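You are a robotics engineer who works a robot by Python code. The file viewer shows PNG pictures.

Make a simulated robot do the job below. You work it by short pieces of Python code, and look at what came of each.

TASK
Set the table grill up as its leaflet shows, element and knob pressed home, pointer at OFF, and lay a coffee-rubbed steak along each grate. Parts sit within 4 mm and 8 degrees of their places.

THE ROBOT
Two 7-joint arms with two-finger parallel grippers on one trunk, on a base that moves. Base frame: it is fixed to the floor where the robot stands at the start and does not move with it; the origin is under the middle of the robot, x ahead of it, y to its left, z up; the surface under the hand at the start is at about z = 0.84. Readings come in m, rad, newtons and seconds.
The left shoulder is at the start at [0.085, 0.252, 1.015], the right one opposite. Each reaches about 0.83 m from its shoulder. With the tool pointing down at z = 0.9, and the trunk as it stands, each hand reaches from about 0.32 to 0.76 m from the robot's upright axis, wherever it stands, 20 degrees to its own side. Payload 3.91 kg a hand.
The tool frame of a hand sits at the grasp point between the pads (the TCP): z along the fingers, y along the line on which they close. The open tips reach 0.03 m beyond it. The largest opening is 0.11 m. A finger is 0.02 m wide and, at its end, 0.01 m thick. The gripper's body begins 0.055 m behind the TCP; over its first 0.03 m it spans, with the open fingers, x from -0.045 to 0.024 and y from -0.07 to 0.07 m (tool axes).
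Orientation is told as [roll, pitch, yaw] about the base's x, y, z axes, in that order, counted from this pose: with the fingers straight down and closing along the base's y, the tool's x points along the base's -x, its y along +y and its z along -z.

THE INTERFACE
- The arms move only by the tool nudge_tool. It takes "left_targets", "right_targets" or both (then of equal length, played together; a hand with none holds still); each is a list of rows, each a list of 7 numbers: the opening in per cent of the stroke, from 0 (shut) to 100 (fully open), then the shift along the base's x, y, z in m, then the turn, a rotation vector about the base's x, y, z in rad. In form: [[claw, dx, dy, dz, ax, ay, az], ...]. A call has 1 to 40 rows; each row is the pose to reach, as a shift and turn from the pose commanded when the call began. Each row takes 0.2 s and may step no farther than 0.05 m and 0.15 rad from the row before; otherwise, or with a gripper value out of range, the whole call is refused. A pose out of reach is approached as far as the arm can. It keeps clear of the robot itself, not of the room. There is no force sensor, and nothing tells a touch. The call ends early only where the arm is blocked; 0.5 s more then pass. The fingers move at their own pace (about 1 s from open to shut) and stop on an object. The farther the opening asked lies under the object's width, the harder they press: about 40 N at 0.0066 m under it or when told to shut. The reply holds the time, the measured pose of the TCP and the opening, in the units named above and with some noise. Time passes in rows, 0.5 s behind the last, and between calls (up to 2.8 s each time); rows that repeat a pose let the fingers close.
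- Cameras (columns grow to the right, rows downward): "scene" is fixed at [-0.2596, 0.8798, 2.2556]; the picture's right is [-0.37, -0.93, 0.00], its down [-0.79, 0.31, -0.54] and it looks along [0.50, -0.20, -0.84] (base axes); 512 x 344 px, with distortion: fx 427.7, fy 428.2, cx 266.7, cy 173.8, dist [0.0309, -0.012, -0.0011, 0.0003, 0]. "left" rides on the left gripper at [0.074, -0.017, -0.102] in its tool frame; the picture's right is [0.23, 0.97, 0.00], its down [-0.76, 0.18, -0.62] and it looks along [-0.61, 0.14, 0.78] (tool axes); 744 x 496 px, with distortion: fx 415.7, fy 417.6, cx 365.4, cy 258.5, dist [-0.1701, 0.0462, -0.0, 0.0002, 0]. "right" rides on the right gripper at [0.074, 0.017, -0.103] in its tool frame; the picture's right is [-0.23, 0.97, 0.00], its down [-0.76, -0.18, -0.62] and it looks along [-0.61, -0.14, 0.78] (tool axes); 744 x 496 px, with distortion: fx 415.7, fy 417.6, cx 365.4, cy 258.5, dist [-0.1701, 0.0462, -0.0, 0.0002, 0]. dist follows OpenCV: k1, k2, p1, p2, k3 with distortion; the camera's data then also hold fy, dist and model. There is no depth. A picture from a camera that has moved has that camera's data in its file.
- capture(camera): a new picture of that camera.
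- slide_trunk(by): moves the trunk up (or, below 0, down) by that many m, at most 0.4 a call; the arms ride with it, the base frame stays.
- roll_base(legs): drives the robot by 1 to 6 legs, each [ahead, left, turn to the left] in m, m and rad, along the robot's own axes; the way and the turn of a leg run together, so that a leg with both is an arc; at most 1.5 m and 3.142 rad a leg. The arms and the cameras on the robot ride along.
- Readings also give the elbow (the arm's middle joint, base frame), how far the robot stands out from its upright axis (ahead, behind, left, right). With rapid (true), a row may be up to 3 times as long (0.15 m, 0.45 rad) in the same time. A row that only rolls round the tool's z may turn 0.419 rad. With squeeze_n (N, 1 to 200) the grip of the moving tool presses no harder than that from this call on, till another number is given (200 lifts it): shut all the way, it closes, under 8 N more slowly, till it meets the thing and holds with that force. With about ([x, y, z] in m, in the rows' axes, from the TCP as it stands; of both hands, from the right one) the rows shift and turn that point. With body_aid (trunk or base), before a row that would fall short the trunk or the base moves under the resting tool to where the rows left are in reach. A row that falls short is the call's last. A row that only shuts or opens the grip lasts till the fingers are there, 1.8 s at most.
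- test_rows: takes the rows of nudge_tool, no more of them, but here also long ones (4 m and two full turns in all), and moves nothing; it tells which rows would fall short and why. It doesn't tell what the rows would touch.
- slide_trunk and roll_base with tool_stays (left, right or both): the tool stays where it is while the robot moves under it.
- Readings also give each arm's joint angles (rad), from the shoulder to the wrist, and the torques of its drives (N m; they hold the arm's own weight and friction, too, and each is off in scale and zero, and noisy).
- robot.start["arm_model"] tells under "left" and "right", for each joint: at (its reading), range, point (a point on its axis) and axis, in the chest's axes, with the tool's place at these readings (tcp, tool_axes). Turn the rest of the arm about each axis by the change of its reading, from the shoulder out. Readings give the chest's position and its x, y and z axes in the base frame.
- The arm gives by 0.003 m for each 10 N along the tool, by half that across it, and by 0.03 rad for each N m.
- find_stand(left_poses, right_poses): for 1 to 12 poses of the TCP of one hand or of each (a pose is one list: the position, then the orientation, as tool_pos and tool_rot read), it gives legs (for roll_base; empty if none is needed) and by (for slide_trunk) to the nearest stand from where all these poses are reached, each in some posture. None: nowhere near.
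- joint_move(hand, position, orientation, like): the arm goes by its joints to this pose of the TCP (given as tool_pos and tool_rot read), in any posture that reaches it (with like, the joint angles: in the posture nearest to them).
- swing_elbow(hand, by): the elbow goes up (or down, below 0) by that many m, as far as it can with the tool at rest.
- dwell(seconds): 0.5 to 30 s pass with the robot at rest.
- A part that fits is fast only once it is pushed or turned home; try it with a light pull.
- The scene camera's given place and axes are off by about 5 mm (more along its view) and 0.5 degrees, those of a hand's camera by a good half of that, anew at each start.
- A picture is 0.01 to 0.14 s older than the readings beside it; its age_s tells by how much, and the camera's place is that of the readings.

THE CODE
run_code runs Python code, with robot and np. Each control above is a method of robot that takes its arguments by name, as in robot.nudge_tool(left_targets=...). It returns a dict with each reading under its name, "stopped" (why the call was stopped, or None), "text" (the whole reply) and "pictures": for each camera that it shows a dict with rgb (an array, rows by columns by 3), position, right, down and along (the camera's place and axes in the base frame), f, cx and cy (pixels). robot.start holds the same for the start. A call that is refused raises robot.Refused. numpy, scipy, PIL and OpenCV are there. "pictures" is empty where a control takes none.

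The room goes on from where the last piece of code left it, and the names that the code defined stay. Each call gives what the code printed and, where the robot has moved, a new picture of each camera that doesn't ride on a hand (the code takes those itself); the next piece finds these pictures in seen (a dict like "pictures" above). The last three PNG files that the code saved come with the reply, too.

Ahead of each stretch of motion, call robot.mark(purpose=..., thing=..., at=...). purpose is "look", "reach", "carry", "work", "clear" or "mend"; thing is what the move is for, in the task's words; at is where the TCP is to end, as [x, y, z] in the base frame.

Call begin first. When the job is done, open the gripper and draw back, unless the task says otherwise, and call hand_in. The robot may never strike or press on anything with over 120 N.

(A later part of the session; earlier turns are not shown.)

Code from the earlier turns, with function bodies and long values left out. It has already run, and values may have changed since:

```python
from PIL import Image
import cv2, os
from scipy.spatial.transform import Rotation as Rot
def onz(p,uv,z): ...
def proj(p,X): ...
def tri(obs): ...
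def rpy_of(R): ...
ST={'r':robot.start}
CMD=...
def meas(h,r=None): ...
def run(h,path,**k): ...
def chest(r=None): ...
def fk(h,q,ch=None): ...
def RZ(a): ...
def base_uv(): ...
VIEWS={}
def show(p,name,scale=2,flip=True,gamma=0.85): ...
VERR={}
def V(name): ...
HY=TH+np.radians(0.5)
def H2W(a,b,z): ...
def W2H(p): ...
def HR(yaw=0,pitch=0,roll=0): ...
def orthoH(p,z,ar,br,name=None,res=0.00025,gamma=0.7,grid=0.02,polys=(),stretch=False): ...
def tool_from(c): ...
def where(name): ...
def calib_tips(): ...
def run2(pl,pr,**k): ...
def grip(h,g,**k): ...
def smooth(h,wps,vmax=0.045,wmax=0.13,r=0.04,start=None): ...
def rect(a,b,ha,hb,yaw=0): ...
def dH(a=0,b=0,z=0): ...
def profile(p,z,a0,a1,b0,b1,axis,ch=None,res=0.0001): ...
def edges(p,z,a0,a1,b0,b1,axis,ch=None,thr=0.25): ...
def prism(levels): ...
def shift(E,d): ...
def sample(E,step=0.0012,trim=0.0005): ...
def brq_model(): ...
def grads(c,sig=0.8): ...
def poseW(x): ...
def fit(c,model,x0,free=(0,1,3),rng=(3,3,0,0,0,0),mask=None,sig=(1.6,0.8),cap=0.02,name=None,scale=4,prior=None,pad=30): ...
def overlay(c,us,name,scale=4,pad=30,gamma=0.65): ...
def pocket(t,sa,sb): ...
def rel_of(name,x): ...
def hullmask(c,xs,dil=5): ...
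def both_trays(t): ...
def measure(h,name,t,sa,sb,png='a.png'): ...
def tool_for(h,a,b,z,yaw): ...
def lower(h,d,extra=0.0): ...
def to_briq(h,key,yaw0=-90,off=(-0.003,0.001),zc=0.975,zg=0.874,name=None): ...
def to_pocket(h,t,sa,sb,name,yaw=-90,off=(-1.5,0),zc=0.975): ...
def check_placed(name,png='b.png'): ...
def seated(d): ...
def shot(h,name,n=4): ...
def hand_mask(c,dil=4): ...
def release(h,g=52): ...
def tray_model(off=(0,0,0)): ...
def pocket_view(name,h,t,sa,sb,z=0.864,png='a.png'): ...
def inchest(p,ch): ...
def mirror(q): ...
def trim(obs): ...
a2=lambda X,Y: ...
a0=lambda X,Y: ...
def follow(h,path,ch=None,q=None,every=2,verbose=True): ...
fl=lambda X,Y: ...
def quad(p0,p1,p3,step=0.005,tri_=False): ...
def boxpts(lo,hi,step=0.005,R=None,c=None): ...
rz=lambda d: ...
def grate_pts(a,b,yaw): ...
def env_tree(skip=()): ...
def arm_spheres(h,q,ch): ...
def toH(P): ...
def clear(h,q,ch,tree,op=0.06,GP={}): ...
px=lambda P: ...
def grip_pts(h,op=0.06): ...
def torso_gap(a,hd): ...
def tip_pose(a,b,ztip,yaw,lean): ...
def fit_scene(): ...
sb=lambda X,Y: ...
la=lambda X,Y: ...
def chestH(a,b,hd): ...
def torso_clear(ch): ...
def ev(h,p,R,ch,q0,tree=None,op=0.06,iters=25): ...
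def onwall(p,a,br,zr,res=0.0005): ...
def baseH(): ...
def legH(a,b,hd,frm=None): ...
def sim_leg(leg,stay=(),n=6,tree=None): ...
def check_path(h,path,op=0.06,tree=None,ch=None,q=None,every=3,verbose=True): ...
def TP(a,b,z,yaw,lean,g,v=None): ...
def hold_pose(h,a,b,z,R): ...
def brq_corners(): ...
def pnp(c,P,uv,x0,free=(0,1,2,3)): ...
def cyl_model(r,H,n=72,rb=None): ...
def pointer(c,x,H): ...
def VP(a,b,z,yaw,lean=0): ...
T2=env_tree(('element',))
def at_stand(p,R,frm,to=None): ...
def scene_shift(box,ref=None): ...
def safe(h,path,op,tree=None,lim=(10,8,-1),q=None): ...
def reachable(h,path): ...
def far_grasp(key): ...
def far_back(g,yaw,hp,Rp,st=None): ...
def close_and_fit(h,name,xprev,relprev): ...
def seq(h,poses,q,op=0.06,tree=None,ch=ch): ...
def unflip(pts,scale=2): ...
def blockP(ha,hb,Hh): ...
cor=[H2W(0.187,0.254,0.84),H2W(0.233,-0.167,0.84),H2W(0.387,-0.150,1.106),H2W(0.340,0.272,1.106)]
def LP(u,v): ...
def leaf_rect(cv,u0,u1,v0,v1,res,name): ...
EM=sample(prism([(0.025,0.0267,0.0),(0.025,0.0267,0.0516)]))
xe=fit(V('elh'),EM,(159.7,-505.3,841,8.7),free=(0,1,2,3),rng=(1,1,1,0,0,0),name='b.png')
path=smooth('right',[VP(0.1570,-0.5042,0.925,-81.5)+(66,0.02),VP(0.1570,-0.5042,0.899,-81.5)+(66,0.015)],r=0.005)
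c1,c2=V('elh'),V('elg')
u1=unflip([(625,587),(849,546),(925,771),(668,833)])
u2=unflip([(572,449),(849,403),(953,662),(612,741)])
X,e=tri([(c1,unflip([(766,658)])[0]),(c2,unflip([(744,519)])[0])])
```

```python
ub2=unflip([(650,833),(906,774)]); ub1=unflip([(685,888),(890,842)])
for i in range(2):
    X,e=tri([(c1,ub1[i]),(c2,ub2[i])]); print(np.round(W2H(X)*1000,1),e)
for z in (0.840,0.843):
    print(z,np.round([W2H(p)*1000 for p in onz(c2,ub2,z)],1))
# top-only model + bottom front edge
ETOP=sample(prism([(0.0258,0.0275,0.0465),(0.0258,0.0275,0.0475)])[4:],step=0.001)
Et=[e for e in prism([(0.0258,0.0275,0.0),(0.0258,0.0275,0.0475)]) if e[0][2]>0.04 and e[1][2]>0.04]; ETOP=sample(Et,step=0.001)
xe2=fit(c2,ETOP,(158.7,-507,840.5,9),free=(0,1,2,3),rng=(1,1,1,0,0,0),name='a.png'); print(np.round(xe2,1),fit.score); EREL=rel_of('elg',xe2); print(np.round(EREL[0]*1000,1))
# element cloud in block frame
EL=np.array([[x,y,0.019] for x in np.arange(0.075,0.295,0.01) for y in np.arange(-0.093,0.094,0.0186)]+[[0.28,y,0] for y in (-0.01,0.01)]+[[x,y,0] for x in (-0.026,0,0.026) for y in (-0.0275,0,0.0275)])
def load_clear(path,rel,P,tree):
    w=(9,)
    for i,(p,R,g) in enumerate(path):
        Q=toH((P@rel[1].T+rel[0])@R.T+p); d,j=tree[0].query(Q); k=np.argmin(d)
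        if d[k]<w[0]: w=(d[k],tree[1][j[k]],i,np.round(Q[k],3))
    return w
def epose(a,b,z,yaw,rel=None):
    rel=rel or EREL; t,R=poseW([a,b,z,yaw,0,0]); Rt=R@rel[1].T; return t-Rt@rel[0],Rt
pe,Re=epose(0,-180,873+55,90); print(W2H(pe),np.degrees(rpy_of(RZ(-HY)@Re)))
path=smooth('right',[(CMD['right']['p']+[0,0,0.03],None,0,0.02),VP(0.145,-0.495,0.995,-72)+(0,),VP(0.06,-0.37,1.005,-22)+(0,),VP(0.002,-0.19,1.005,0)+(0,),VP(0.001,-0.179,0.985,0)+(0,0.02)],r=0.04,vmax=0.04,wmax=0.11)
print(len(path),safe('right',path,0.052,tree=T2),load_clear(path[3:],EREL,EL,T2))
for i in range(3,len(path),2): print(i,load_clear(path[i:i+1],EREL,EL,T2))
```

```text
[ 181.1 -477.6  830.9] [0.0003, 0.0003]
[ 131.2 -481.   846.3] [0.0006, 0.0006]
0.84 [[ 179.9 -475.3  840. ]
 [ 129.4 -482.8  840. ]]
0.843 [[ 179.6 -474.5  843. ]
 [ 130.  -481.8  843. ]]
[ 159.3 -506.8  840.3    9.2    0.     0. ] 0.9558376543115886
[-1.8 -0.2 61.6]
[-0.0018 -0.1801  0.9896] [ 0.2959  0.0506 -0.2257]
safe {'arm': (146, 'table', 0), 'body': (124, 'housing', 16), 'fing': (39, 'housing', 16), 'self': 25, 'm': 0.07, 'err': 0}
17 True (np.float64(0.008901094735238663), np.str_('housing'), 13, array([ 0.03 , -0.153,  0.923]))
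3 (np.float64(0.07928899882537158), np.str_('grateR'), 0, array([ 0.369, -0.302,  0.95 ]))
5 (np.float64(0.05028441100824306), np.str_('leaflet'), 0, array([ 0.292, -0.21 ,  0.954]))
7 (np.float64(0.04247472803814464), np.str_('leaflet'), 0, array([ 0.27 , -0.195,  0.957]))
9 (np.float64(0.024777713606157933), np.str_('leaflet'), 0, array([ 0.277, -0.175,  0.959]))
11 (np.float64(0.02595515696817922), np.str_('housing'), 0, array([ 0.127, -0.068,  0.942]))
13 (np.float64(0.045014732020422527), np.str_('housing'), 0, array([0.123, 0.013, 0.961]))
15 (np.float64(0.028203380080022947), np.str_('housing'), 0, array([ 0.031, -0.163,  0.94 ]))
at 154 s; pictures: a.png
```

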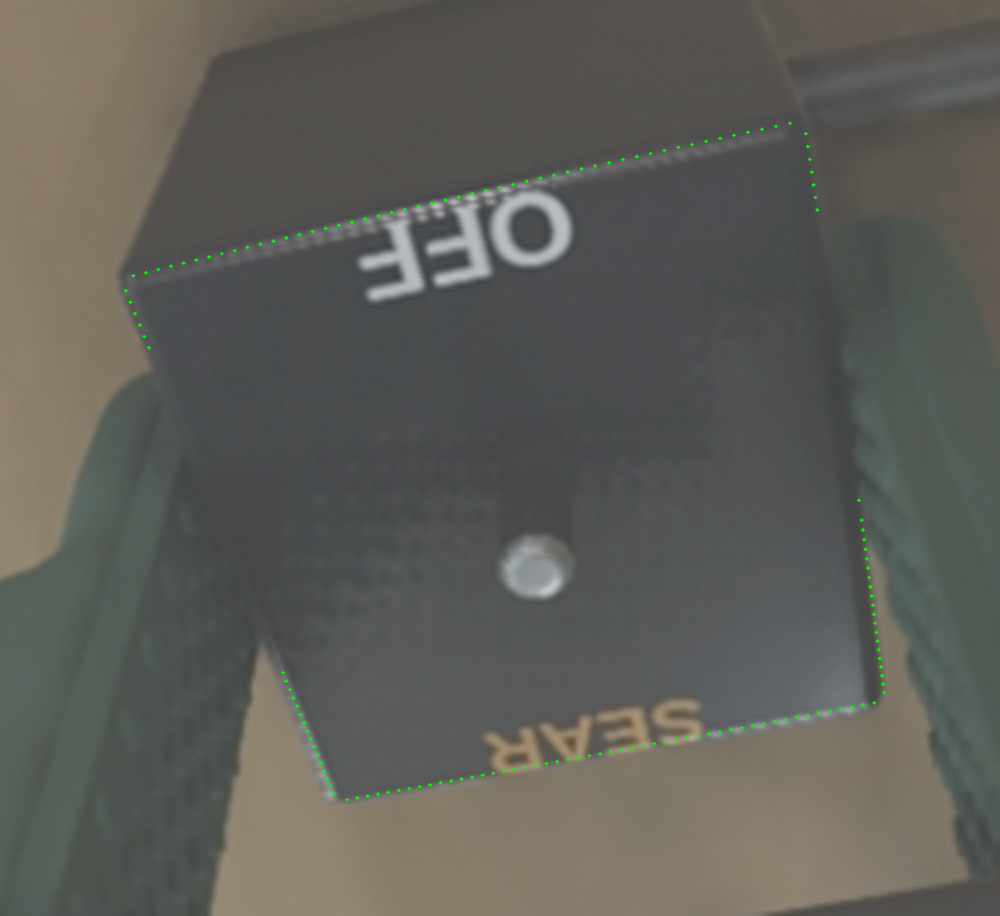

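```python
pe,Re=epose(0,-179.5,906,90)
path=smooth('right',[(CMD['right']['p']+[0,0,0.03],None,0,0.02),VP(0.135,-0.51,0.99,-66)+(0,),VP(0.045,-0.42,1.003,-14)+(0,),(pe+dH(0.004,-0.02,0.035),Re,0),(pe,Re,0,0.018)],r=0.04,vmax=0.04,wmax=0.11)
ok=safe('right',path,0.052,tree=T2); print(len(path))
print([ (i,round(load_clear(path[i:i+1],EREL,EL,T2)[0]*1000),str(load_clear(path[i:i+1],EREL,EL,T2)[1])) for i in range(2,len(path))])
print(reachable('right',path))
```

```text
NOT SAFE {'arm': (146, 'table', 0), 'body': (107, 'housing', 20), 'fing': (22, 'housing', 20), 'self': 14, 'm': 0.02, 'err': 6.4}
21
[(2, 64, 'grateR'), (3, 73, 'grateR'), (4, 81, 'grateR'), (5, 79, 'grateR'), (6, 70, 'leaflet'), (7, 72, 'leaflet'), (8, 64, 'housing'), (9, 40, 'housing'), (10, 40, 'housing'), (11, 25, 'housing'), (12, 23, 'housing'), (13, 28, 'housing'), (14, 41, 'housing'), (15, 44, 'housing'), (16, 44, 'housing'), (17, 44, 'housing'), (18, 30, 'housing'), (19, 15, 'housing'), (20, 6, 'housing')]
True
at 154 s; pictures: scene
```

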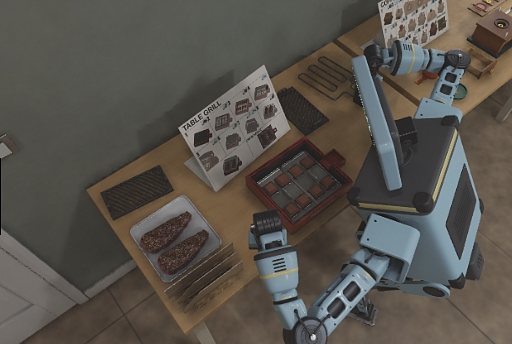

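```python
def mk(w1,w2,w3):
    return smooth('right',[(CMD['right']['p']+[0,0,0.03],None,0,0.02),VP(*w1)+(0,),VP(*w2)+(0,),VP(*w3)+(0,),(pe+dH(0.002,-0.004,0.02),Re,0,0.03),(pe,Re,0,0.015)],r=0.04,vmax=0.04,wmax=0.11)
for w in [((0.15,-0.505,0.985,-66),(0.105,-0.43,0.998,-22),(0.03,-0.22,0.998,-1)),
          ((0.15,-0.505,0.985,-66),(0.11,-0.42,0.998,-15),(0.04,-0.23,0.998,0)),
          ((0.15,-0.505,0.985,-64),(0.10,-0.40,0.998,-16),(0.03,-0.21,0.998,0))]:
    path=mk(*w); safe('right',path,0.052,tree=T2)
    print(len(path),[ (round(load_clear(path[i:i+1],EREL,EL,T2)[0]*1000),str(load_clear(path[i:i+1],EREL,EL,T2)[1])[:2]) for i in range(2,len(path))])
```

```text
safe {'arm': (146, 'table', 0), 'body': (107, 'housing', 19), 'fing': (22, 'housing', 19), 'self': 37, 'm': 0.1, 'err': 0}
20 [(60, 'gr'), (64, 'gr'), (73, 'gr'), (65, 'gr'), (56, 'le'), (50, 'le'), (52, 'le'), (47, 'le'), (36, 'ho'), (17, 'le'), (22, 'ho'), (19, 'ho'), (21, 'ho'), (38, 'ho'), (37, 'ho'), (27, 'ho'), (9, 'ho'), (6, 'ho')]
safe {'arm': (146, 'table', 0), 'body': (107, 'housing', 20), 'fing': (22, 'housing', 20), 'self': 38, 'm': 0.1, 'err': 0}
21 [(60, 'gr'), (64, 'gr'), (72, 'gr'), (63, 'gr'), (55, 'le'), (46, 'le'), (49, 'le'), (44, 'le'), (36, 'le'), (20, 'le'), (27, 'ho'), (19, 'ho'), (19, 'ho'), (30, 'ho'), (38, 'ho'), (36, 'ho'), (26, 'ho'), (9, 'ho'), (6, 'ho')]
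safe {'arm': (146, 'table', 0), 'body': (107, 'housing', 19), 'fing': (22, 'housing', 19), 'self': 38, 'm': 0.11, 'err': 0}
20 [(57, 'gr'), (60, 'gr'), (72, 'gr'), (63, 'gr'), (49, 'le'), (43, 'le'), (43, 'le'), (34, 'le'), (22, 'le'), (20, 'le'), (20, 'ho'), (19, 'ho'), (22, 'ho'), (38, 'ho'), (38, 'ho'), (26, 'ho'), (10, 'ho'), (6, 'ho')]
at 154 s; pictures: none, as the robot has not moved
```

```python
path=mk((0.15,-0.505,0.985,-62),(0.10,-0.42,1.002,-5),(0.025,-0.22,1.002,0))
ok=safe('right',path,0.052,tree=T2)
cl=[ (round(load_clear(path[i:i+1],EREL,EL,T2)[0]*1000),str(load_clear(path[i:i+1],EREL,EL,T2)[1])[:2]) for i in range(2,len(path))]; print(len(path),cl)
if ok and min([c for c,n in cl if n=='le']+[99])>=33 and reachable('right',path):
    robot.mark(purpose='carry',thing='element',at=epose(0,-180,873,90)[0].tolist())
    run('right',path[:3])
    shot('right','ell',3); where('ell'); t,Rr=tool_from(V('ell')); 
    x0=np.r_[W2H(t+Rr@EREL[0])*1000,9+np.degrees(rpy_of(RZ(-HY)@Rr))[2]+81.05]
    x=fit(V('ell'),ETOP,x0,free=(0,1,2,3),rng=(1,1,1,0,0,0)); print(np.round(x,1),fit.score,np.round(rel_of('ell',x)[0]*1000,1))
    show(V('ell'),'a.png')
```

```text
safe {'arm': (146, 'table', 0), 'body': (107, 'housing', 21), 'fing': (22, 'housing', 21), 'self': 33, 'm': 0.09, 'err': 0}
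22 [(55, 'gr'), (58, 'gr'), (71, 'gr'), (64, 'gr'), (61, 'le'), (53, 'le'), (57, 'le'), (53, 'ho'), (37, 'ho'), (31, 'le'), (21, 'ho'), (22, 'ho'), (23, 'ho'), (32, 'ho'), (42, 'ho'), (42, 'ho'), (41, 'ho'), (29, 'ho'), (10, 'ho'), (6, 'ho')]
at 154 s; pictures: none, as the robot has not moved
```

```python
robot.mark(purpose='carry',thing='element',at=epose(0,-180,873,90)[0].tolist())
EPATH=path
run('right',EPATH[:3])
shot('right','ell',3); t,Rr=where('ell')
x0=np.r_[W2H(t+Rr@EREL[0])*1000,9+np.degrees(rpy_of(RZ(-HY)@Rr))[2]+81.05]
x=fit(V('ell'),ETOP,x0,free=(0,1,2,3),rng=(1,1,1,0,0,0)); print(np.round(x,1),fit.score,np.round(rel_of('ell',x)[0]*1000,1))
a=V('elg')['rgb'].astype(float); b=V('ell')['rgb'].astype(float)
Image.fromarray(np.dstack([a.mean(2),b.mean(2),b.mean(2)])[::-1,::-1].clip(0,128).__mul__(1.99).astype(np.uint8)).resize((1488,992)).save('a.png')
```

```text
right pos [0.7637 0.0472 0.9566] rpy [-0.008  0.005 -0.943] w 0.0516 err mm [ 0.5 -0.8  0.7] deg [-0.04  0.54  0.11]
   q [ 2.171  1.686 -1.367  2.128 -1.433  1.792 -1.005] tau [ 6.89 -0.79  9.41 -0.01 -0.22 -0.57 -0.18]
ell tool(cam) H [ 155.3 -504.7  957.8] rpy [ -0.45   0.08 -71.84] minus reading [1.5 0.8 1.2] minus cmd [ 1.6 -0.1  1.9]
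[ 155.9 -506.6  895.6   18.4    0.     0. ] 0.9707167681105803 [-2.1  0.5 62.2]
at 155 s; pictures: scene, a.png
```

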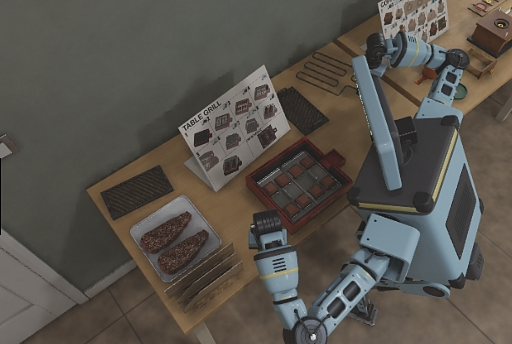

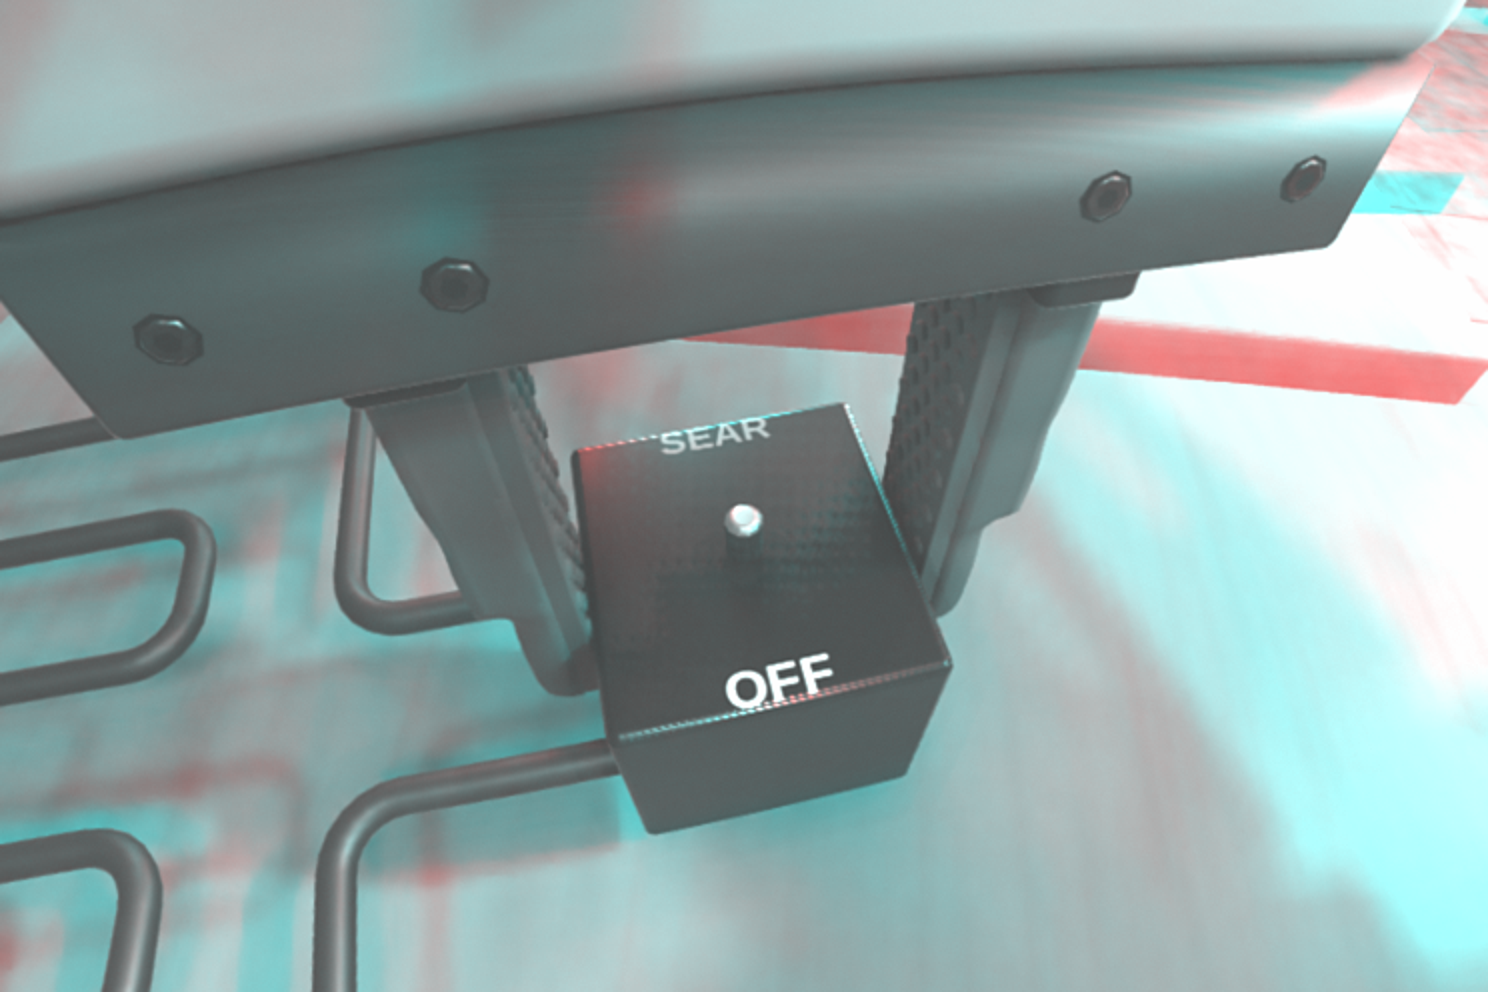

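```python
Rfix=Rot.from_rotvec(dH(1,0,0)*np.radians(0.5)).as_matrix()
path=[(p,(Rfix@R if i>=8 else R),g) for i,(p,R,g) in enumerate(EPATH[3:])]
run('right',path)
shot('right','eh1',6); t,Rr=where('eh1'); c=V('eh1')
def el_now(name):
    t,Rr=tool_from(V(name)); Rb=RZ(-HY)@Rr@EREL[1]; e=Rot.from_matrix(Rb).as_euler('xyz',degrees=True)
    x0=np.r_[W2H(t+Rr@EREL[0])*1000,e[2],e[0],e[1]]; print('element',np.round(x0,1)); return x0
xel=el_now('eh1')
show(c,'a.png')
orthoH(c,0.8835,(-0.06,0.06),(-0.23,-0.11),'c.png',res=0.00012,grid=0.01,polys=[rect(xel[0]/1000,xel[1]/1000,0.0258,0.0275,xel[3])]);
```

```text
right pos [0.5161 0.3092 0.9672] rpy [0.008 0.    0.308] w 0.0516 err mm [ 1.1  0.1 -0.4] deg [-0.31 -0.15 -0.13]
   q [ 2.286  0.644 -1.447  2.346 -1.319  1.627 -0.995] tau [14.89  0.95  8.44 -1.16 -0.18 -0.61 -0.22]
eh1 tool(cam) H [  -0.4 -178.7  967.7] rpy [ 0.54  0.04 -0.29] minus reading [0.3 1.1 0.5] minus cmd [1.3 0.9 0.1]
element [   1.4 -178.3  906.1   89.9   -0.    -0.2]
at 159 s; pictures: scene, a.png, c.png
```

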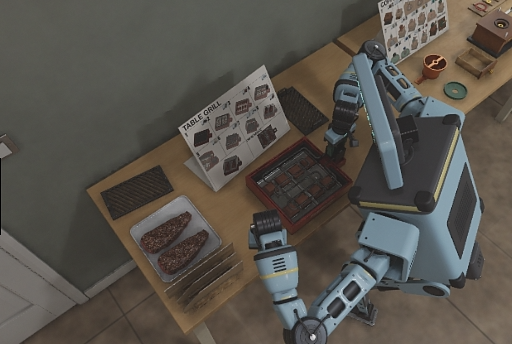

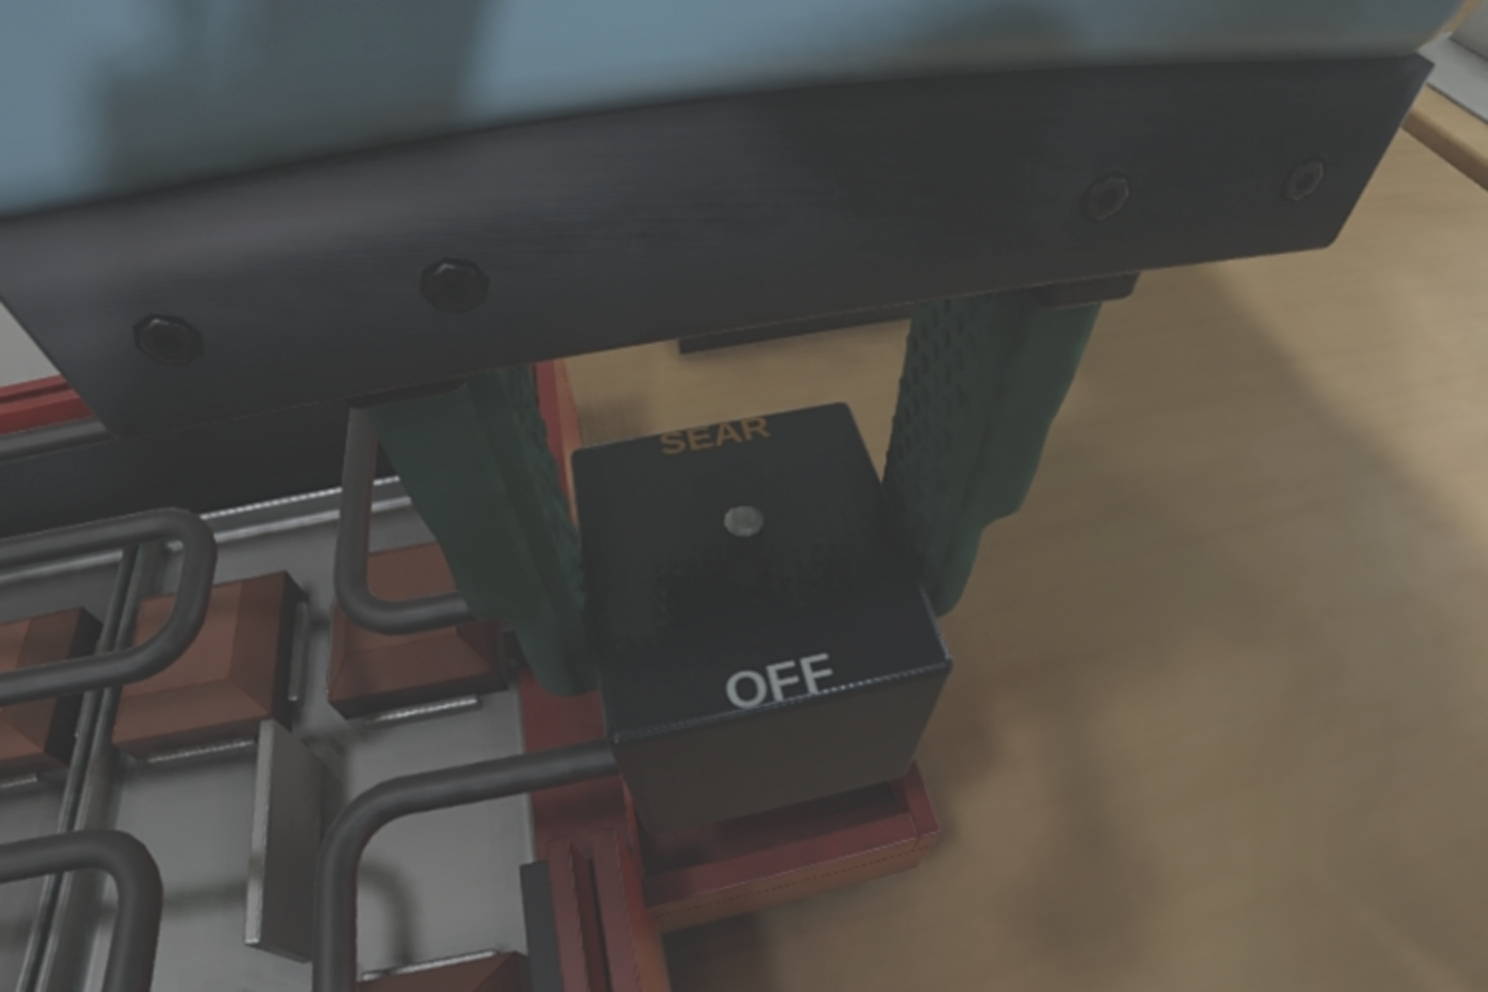

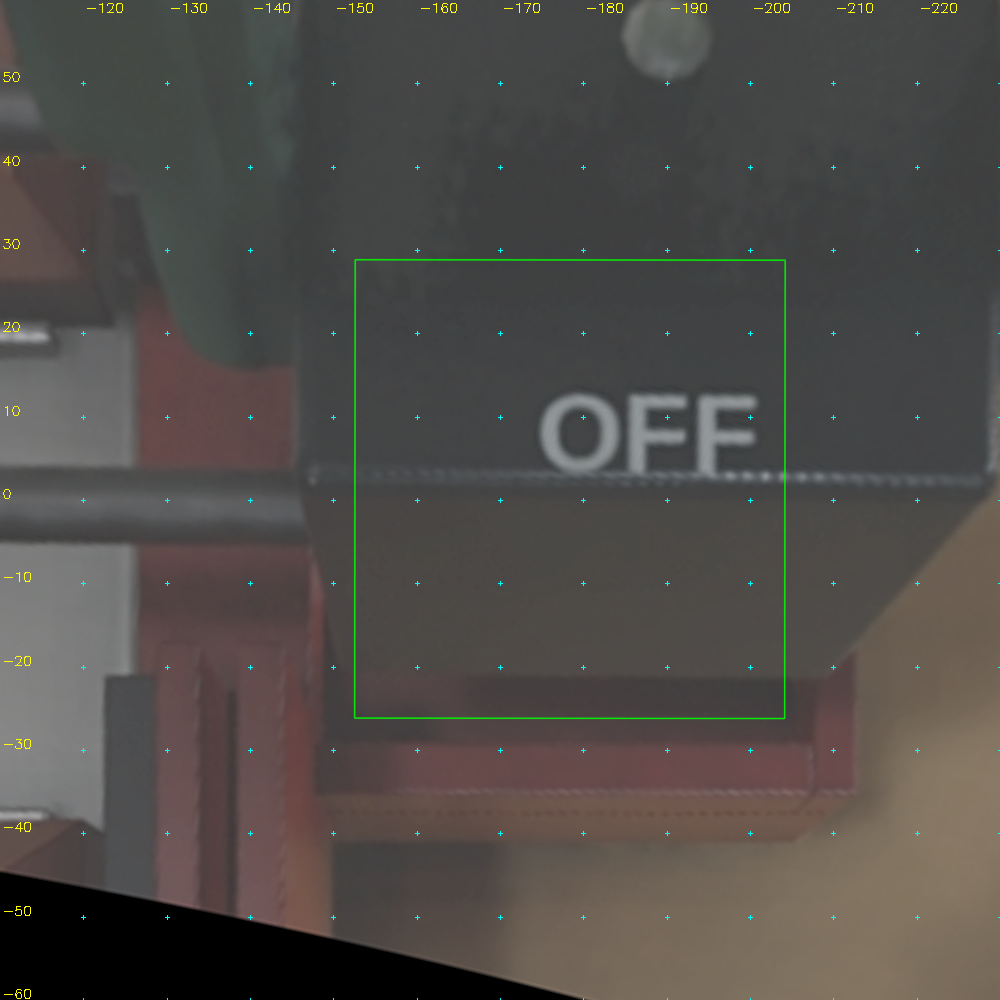

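```python
p0=CMD['right']['p']; R=RZ(np.radians(0.1))@CMD['right']['R']
run('right',[(p0+dH(-0.0012,-0.001,-0.007),R,0),(p0+dH(-0.0012,-0.001,-0.014),R,0),(p0+dH(-0.0012,-0.001,-0.0195),R,0)])
shot('right','eh2',6); t,Rr=where('eh2'); c=V('eh2'); xel=el_now('eh2')
orthoH(c,0.8835,(-0.05,0.02),(-0.225,-0.115),'c.png',res=0.00008,grid=0.01,gamma=0.8,stretch=(0.05,0.45),polys=[rect(xel[0]/1000,xel[1]/1000,0.0258,0.0275,xel[3])]);
```

```text
right pos [0.5144 0.3074 0.9499] rpy [ 0.012 -0.002  0.315] w 0.0516 err mm [ 0.2 -0.4  1.8] deg [-0.05 -0.19  0.17]
   q [ 2.248  0.651 -1.475  2.372 -1.381  1.609 -0.99 ] tau [14.59  0.8   7.93 -0.75 -0.35 -0.59 -0.19]
eh2 tool(cam) H [  -2.7 -181.2  949.5] rpy [ 0.78 -0.28  0.26] minus reading [ 0.2 -0.2 -0.4] minus cmd [ 0.3 -0.6  1.4]
element [  -0.6 -180.6  887.9   90.5   -0.3   -0.5]
at 160 s; pictures: scene, c.png
```

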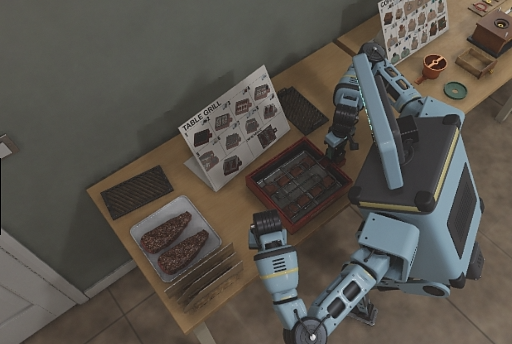

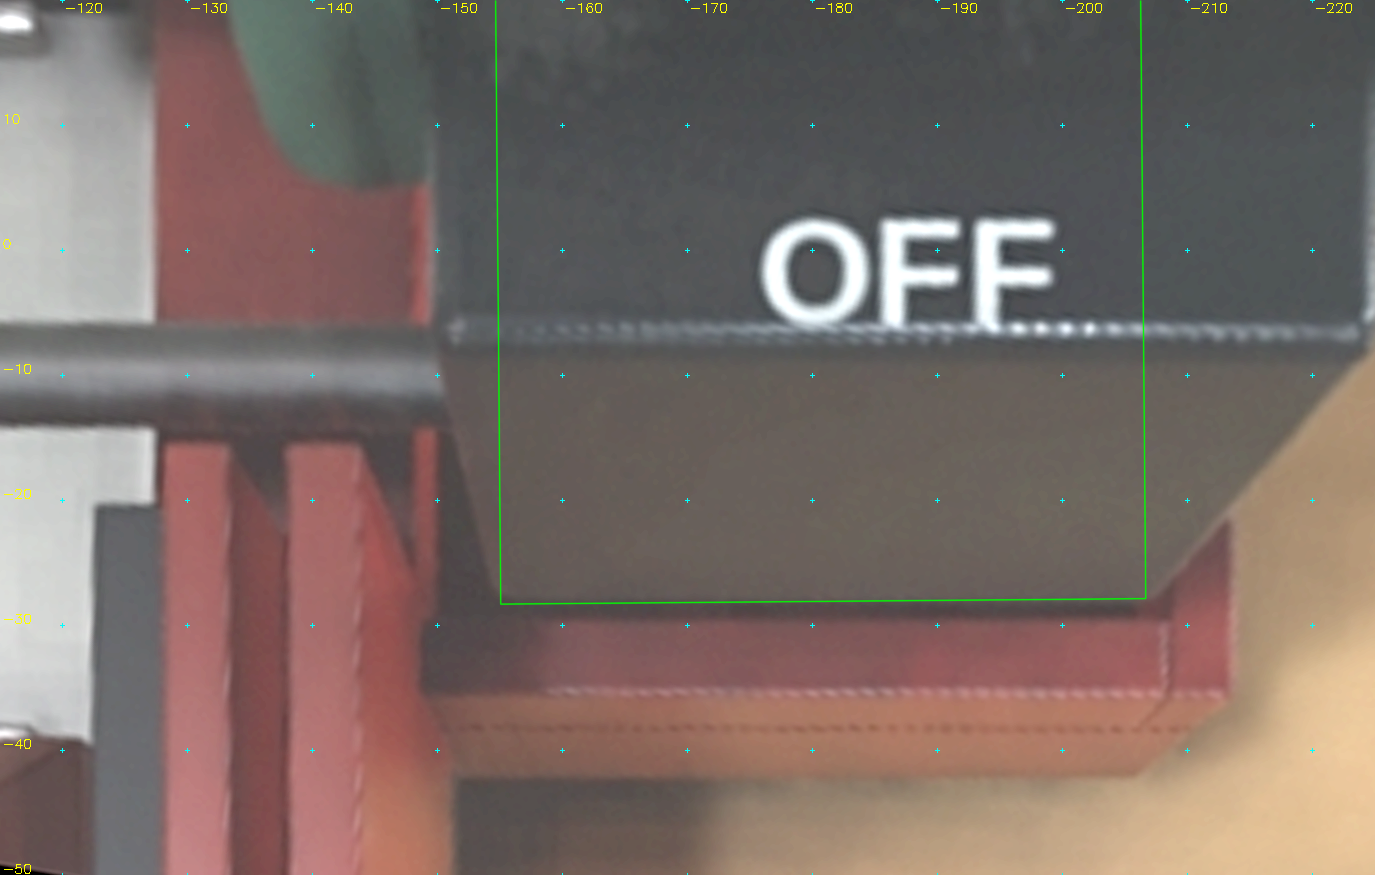

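```python
p0=CMD['right']['p']; R=RZ(np.radians(-0.2))@CMD['right']['R']
run('right',[(p0+dH(0.0012,0,-0.001),R,0),(p0+dH(0.0011,0,-0.006),R,0),(p0+dH(0.001,0,-0.011),R,0),(p0+dH(0.001,0,-0.0155),R,0)])
shot('right','eh3',6); t,Rr=where('eh3'); c=V('eh3'); xel=el_now('eh3')
orthoH(c,0.8835,(-0.05,0.02),(-0.225,-0.115),'c.png',res=0.00008,grid=0.01,gamma=0.8,stretch=(0.05,0.45),polys=[rect(xel[0]/1000,xel[1]/1000,0.0258,0.0275,xel[3])]);
```

```text
right pos [0.515  0.3077 0.9329] rpy [0.013 0.003 0.307] w 0.0516 err mm [-0.1 -0.4  0.3] deg [-0.08  0.1  -0.08]
   q [ 2.215  0.654 -1.499  2.375 -1.428  1.595 -0.986] tau [14.54 -0.25  7.98  0.22  0.13 -0.71 -0.12]
eh3 tool(cam) H [  -1.5 -180.7  935.9] rpy [ 0.63  0.02 -0.29] minus reading [0.7 0.2 3. ] minus cmd [ 0.5 -0.1  3.3]
element [   0.3 -180.2  874.3   89.9   -0.    -0.3]
at 161 s; pictures: scene, c.png
```

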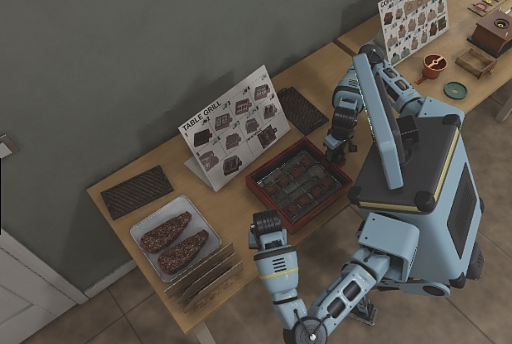

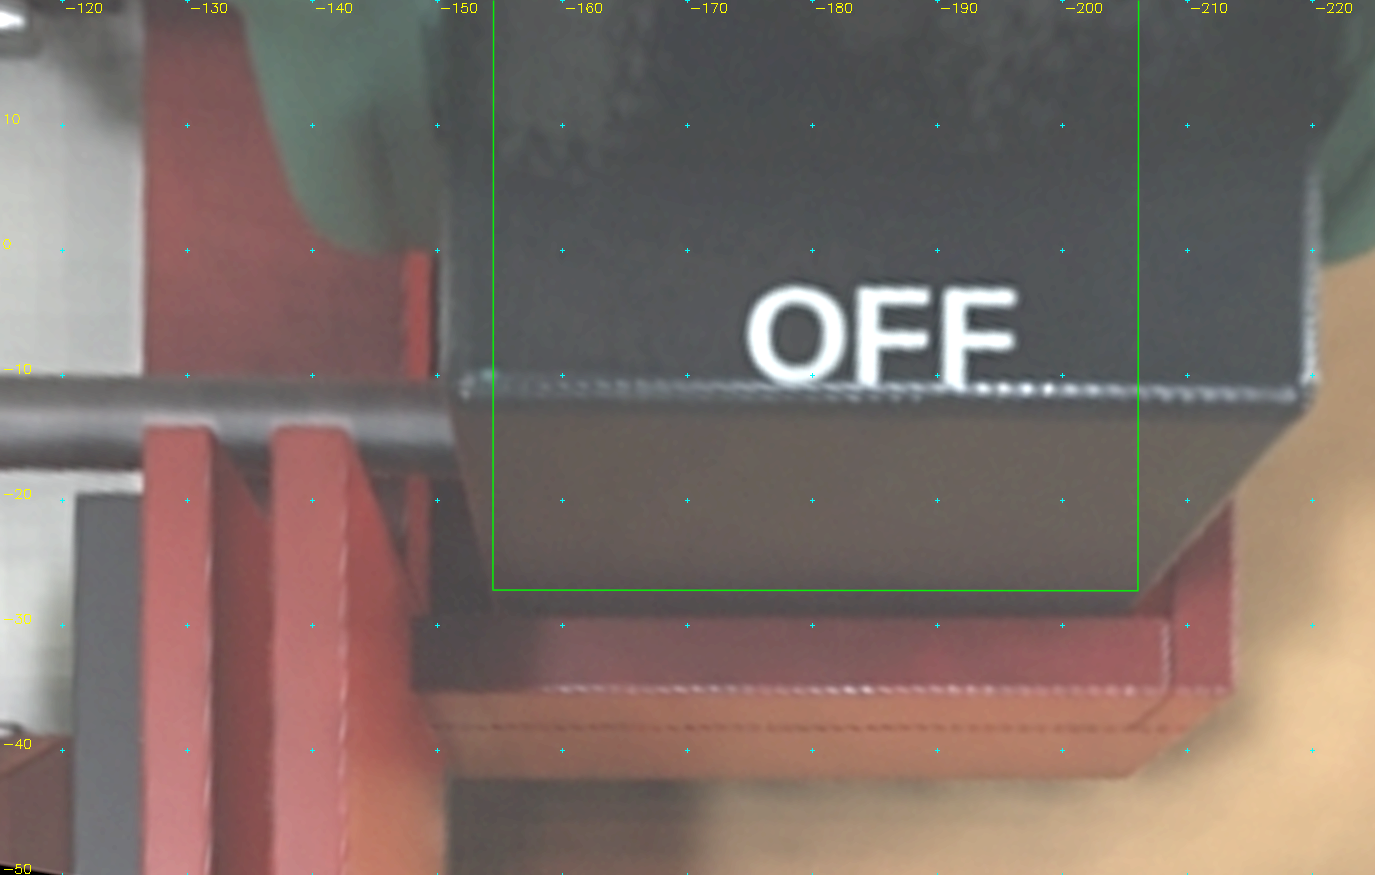

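```python
def taus(h,n=8):
    T=[];P=[]
    for i in range(n):
        r=robot.capture(camera='scene')
        k=[k for k in r if k.startswith(h) and 'torq' in k]
        if not k: print(list(r.keys())); return None
        T.append(r[k[0]]); P.append(meas(h,r)[0])
    return np.mean(T,0),np.mean(P,0)
def jac(h,q):
    ch=chest(); p0=fk(h,q,ch)[0]; J=[]
    for i in range(7):
        qq=np.array(q,float); qq[i]+=1e-5; J.append((fk(h,qq,ch)[0]-p0)/1e-5)
    return np.array(J)
T0=taus('right'); print(T0)
p0=CMD['right']['p'].copy(); R=Rot.from_rotvec(dH(1,0,0)*np.radians(-0.4)).as_matrix()@CMD['right']['R']; PE0=p0.copy()
robot.mark(purpose='work',thing='element',at=(p0-[0,0,0.003]).tolist())
run('right',[(p0+[0,0,-dz],R,0) for dz in (0.003,0.006,0.009,0.012)])
T1=taus('right'); print(T1)
J=jac('right',ST['r']['right_joint angles']); print(np.round(J[:,2],3),'Fz',-(J[:4,2]@(T1[0]-T0[0])[:4])/(J[:4,2]@J[:4,2]))
shot('right','eh4',6); t,Rr=where('eh4'); c=V('eh4'); xel=el_now('eh4')
x=fit(c,ETOP,xel,free=(0,1,2,3),rng=(1,1,1,0,0,0)); print(np.round(x,1),fit.score)
orthoH(c,0.8835,(-0.05,0.02),(-0.225,-0.115),'c.png',res=0.00008,grid=0.01,gamma=0.8,stretch=(0.05,0.45),polys=[rect(xel[0]/1000,xel[1]/1000,0.0258,0.0275,xel[3])]);
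```

```text
['stopped', 'text', 'taken', 'pictures']
None
right pos [0.5162 0.3074 0.9311] rpy [ 0.003 -0.001  0.307] w 0.0516 err mm [ 1.1 -0.7 10.5] deg [-0.18 -0.17 -0.08]
   q [ 2.208  0.653 -1.504  2.372 -1.433  1.6   -0.99 ] tau [ 7.22 -2.87  2.2   0.67 -0.3  -1.88 -0.05]
['stopped', 'text', 'taken', 'pictures']
None
Traceback (most recent call last):
  File "code115", line 20, in <module>
    J=jac('right',ST['r']['right_joint angles']); print(np.round(J[:,2],3),'Fz',-(J[:4,2]@(T1[0]-T0[0])[:4])/(J[:4,2]@J[:4,2]))
                                                                                           ~~^^^
TypeError: 'NoneType' object is not subscriptable
at 162 s; pictures: scene
```

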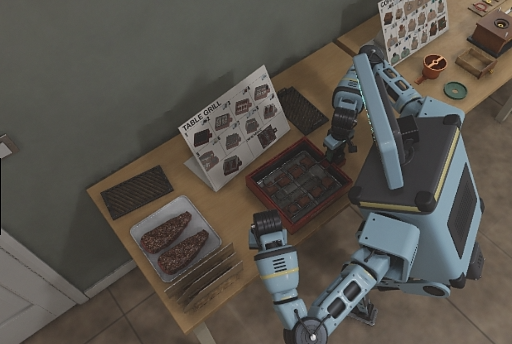

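```python
J=jac('right',ST['r']['right_joint angles']); print(np.round(J[:,2],3))
dt=np.array([7.22,-2.87,2.2,0.67])-np.array([14.6,0.3,8.0,-0.3]); print('Fz',(J[:4,2]@dt)/(J[:4,2]@J[:4,2]))
print([k for k in ST['r'].keys()])
shot('right','eh4',6); t,Rr=where('eh4'); c=V('eh4'); xel=el_now('eh4')
x=fit(c,ETOP,xel,free=(0,1,2,3),rng=(1,1,1,0,0,0)); print(np.round(x,1),fit.score)
orthoH(c,0.8835,(-0.05,0.02),(-0.225,-0.115),'c.png',res=0.00008,grid=0.01,gamma=0.8,stretch=(0.05,0.45),polys=[rect(xel[0]/1000,xel[1]/1000,0.0258,0.0275,xel[3])]);
def anag(n1,n2,png,top=128):
    a=VIEWS[n1]['rgb'].astype(float).mean(2); b=VIEWS[n2]['rgb'].astype(float).mean(2); im=np.dstack([a,b,b])
    if VIEWS[n1].get('hand','scene')!='scene': im=im[::-1,::-1]
    Image.fromarray((im.clip(0,top)*255/top).astype(np.uint8)).resize((1488,992),Image.BICUBIC).save(png)
anag('eh3','eh4','a.png')
```

```text
[ 0.264  0.012  0.263 -0.042 -0.    -0.001  0.   ]
Fz -25.220156020744785
['stopped', 'text', 't', 'left_tool_pos', 'left_tool_rot', 'left_gripper_width', 'left_joint angles', 'left_joint torques', 'left_elbow', 'right_tool_pos', 'right_tool_rot', 'right_gripper_width', 'right_joint angles', 'right_joint torques', 'right_elbow', "right joints allow a turn about the tool's z of", 'trunk travel left (down, up)', 'robot x, y, heading', 'stands out', 'chest position', 'chest axes', 'pictures']
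eh4 tool(cam) H [  -0.2 -182.3  931.7] rpy [ 0.22 -0.05 -0.25] minus reading [ 0.9 -0.7  0.6] minus cmd [ 1.8 -1.7 11.1]
element [   1.7 -182.3  870.1   90.    -0.1    0.1]
[   1.3 -182.7  871.    89.8   -0.1    0.1] 0.9410861232886492
at 162 s; pictures: c.png, a.png
```

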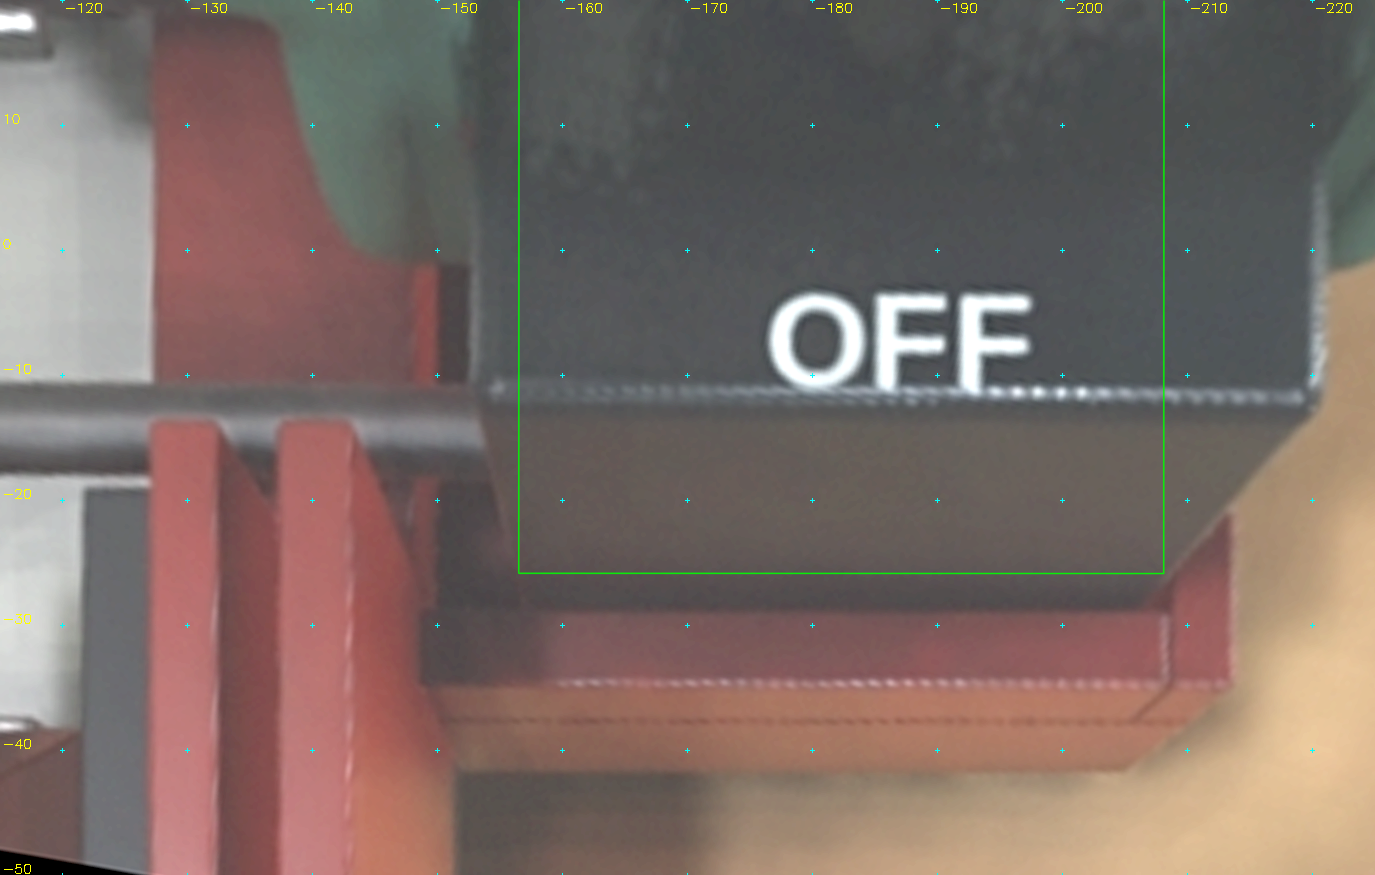

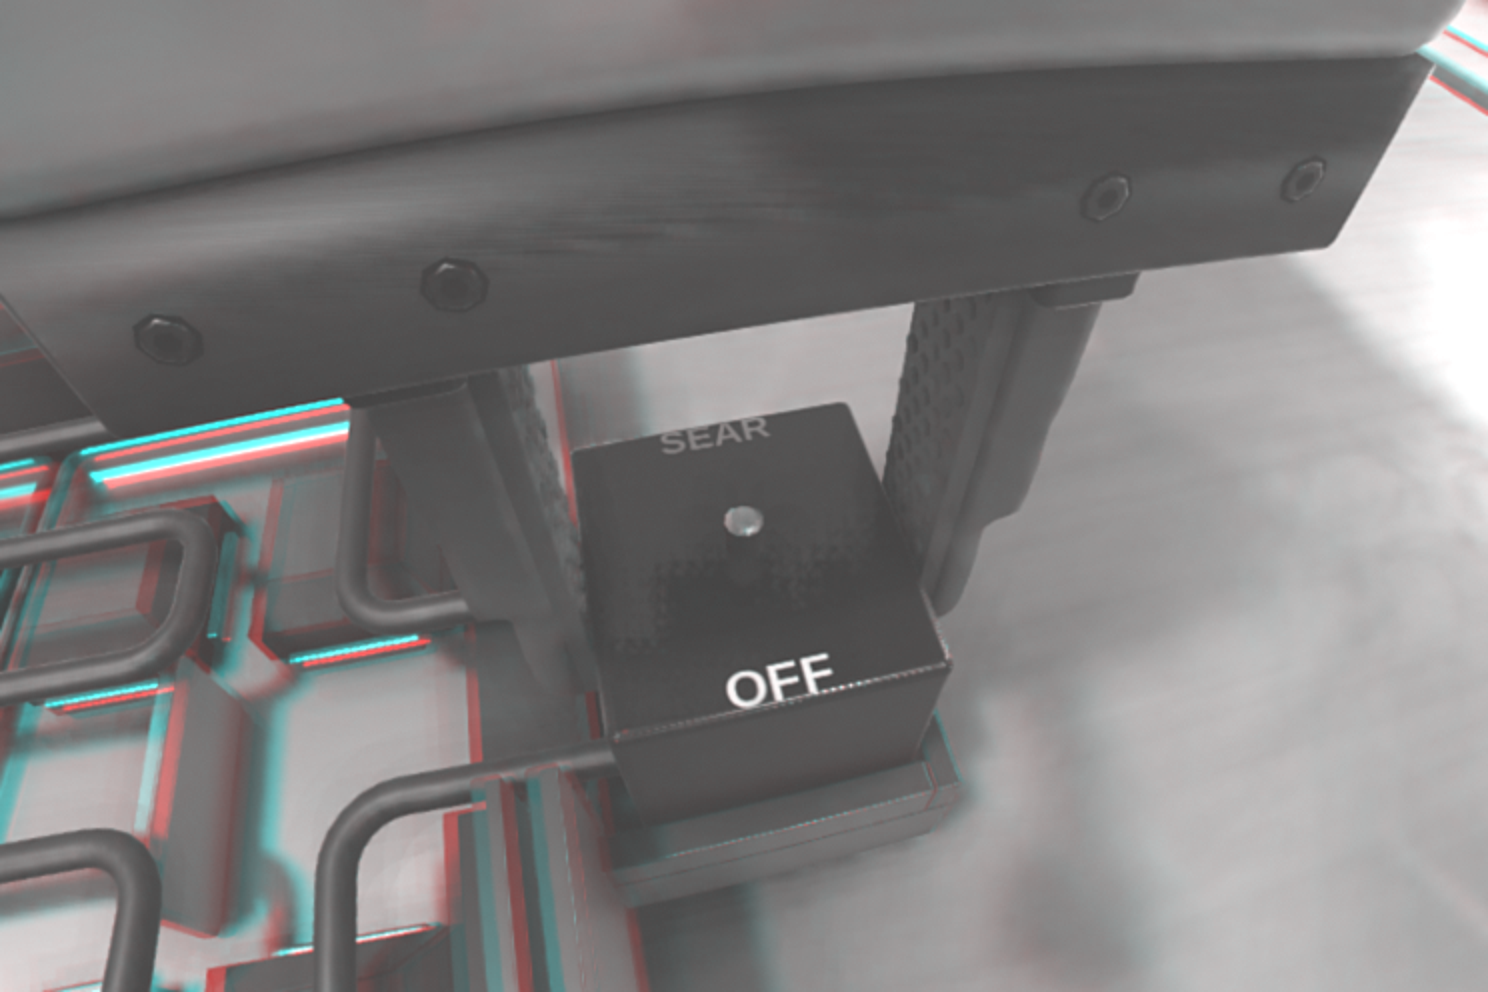

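```python
R=CMD['right']['R']; off=dH(0.001,-0.001,0)
run('right',[(PE0+off*0.5+[0,0,-0.006],R,0),(PE0+off+[0,0,-0.001],R,0),(PE0+off+[0,0,0.002],R,0)])
shot('right','eh5',6); t,Rr=where('eh5'); xel=el_now('eh5')
anag('eh4','eh5','a.png')
```

```text
right pos [0.5162 0.3074 0.9311] rpy [ 0.003 -0.001  0.307] w 0.0516 err mm [-0.2 -0.  -3.5] deg [-0.18 -0.17 -0.08]
   q [ 2.208  0.654 -1.501  2.377 -1.431  1.602 -0.984] tau [18.07  0.69 11.35 -0.4  -0.08  0.01 -0.12]
eh5 tool(cam) H [  -0.2 -182.3  931.7] rpy [ 0.22 -0.04 -0.25] minus reading [ 0.9 -0.7  0.6] minus cmd [ 0.8 -0.7 -2.9]
element [   1.7 -182.3  870.1   90.    -0.1    0.1]
at 163 s; pictures: scene, a.png
```

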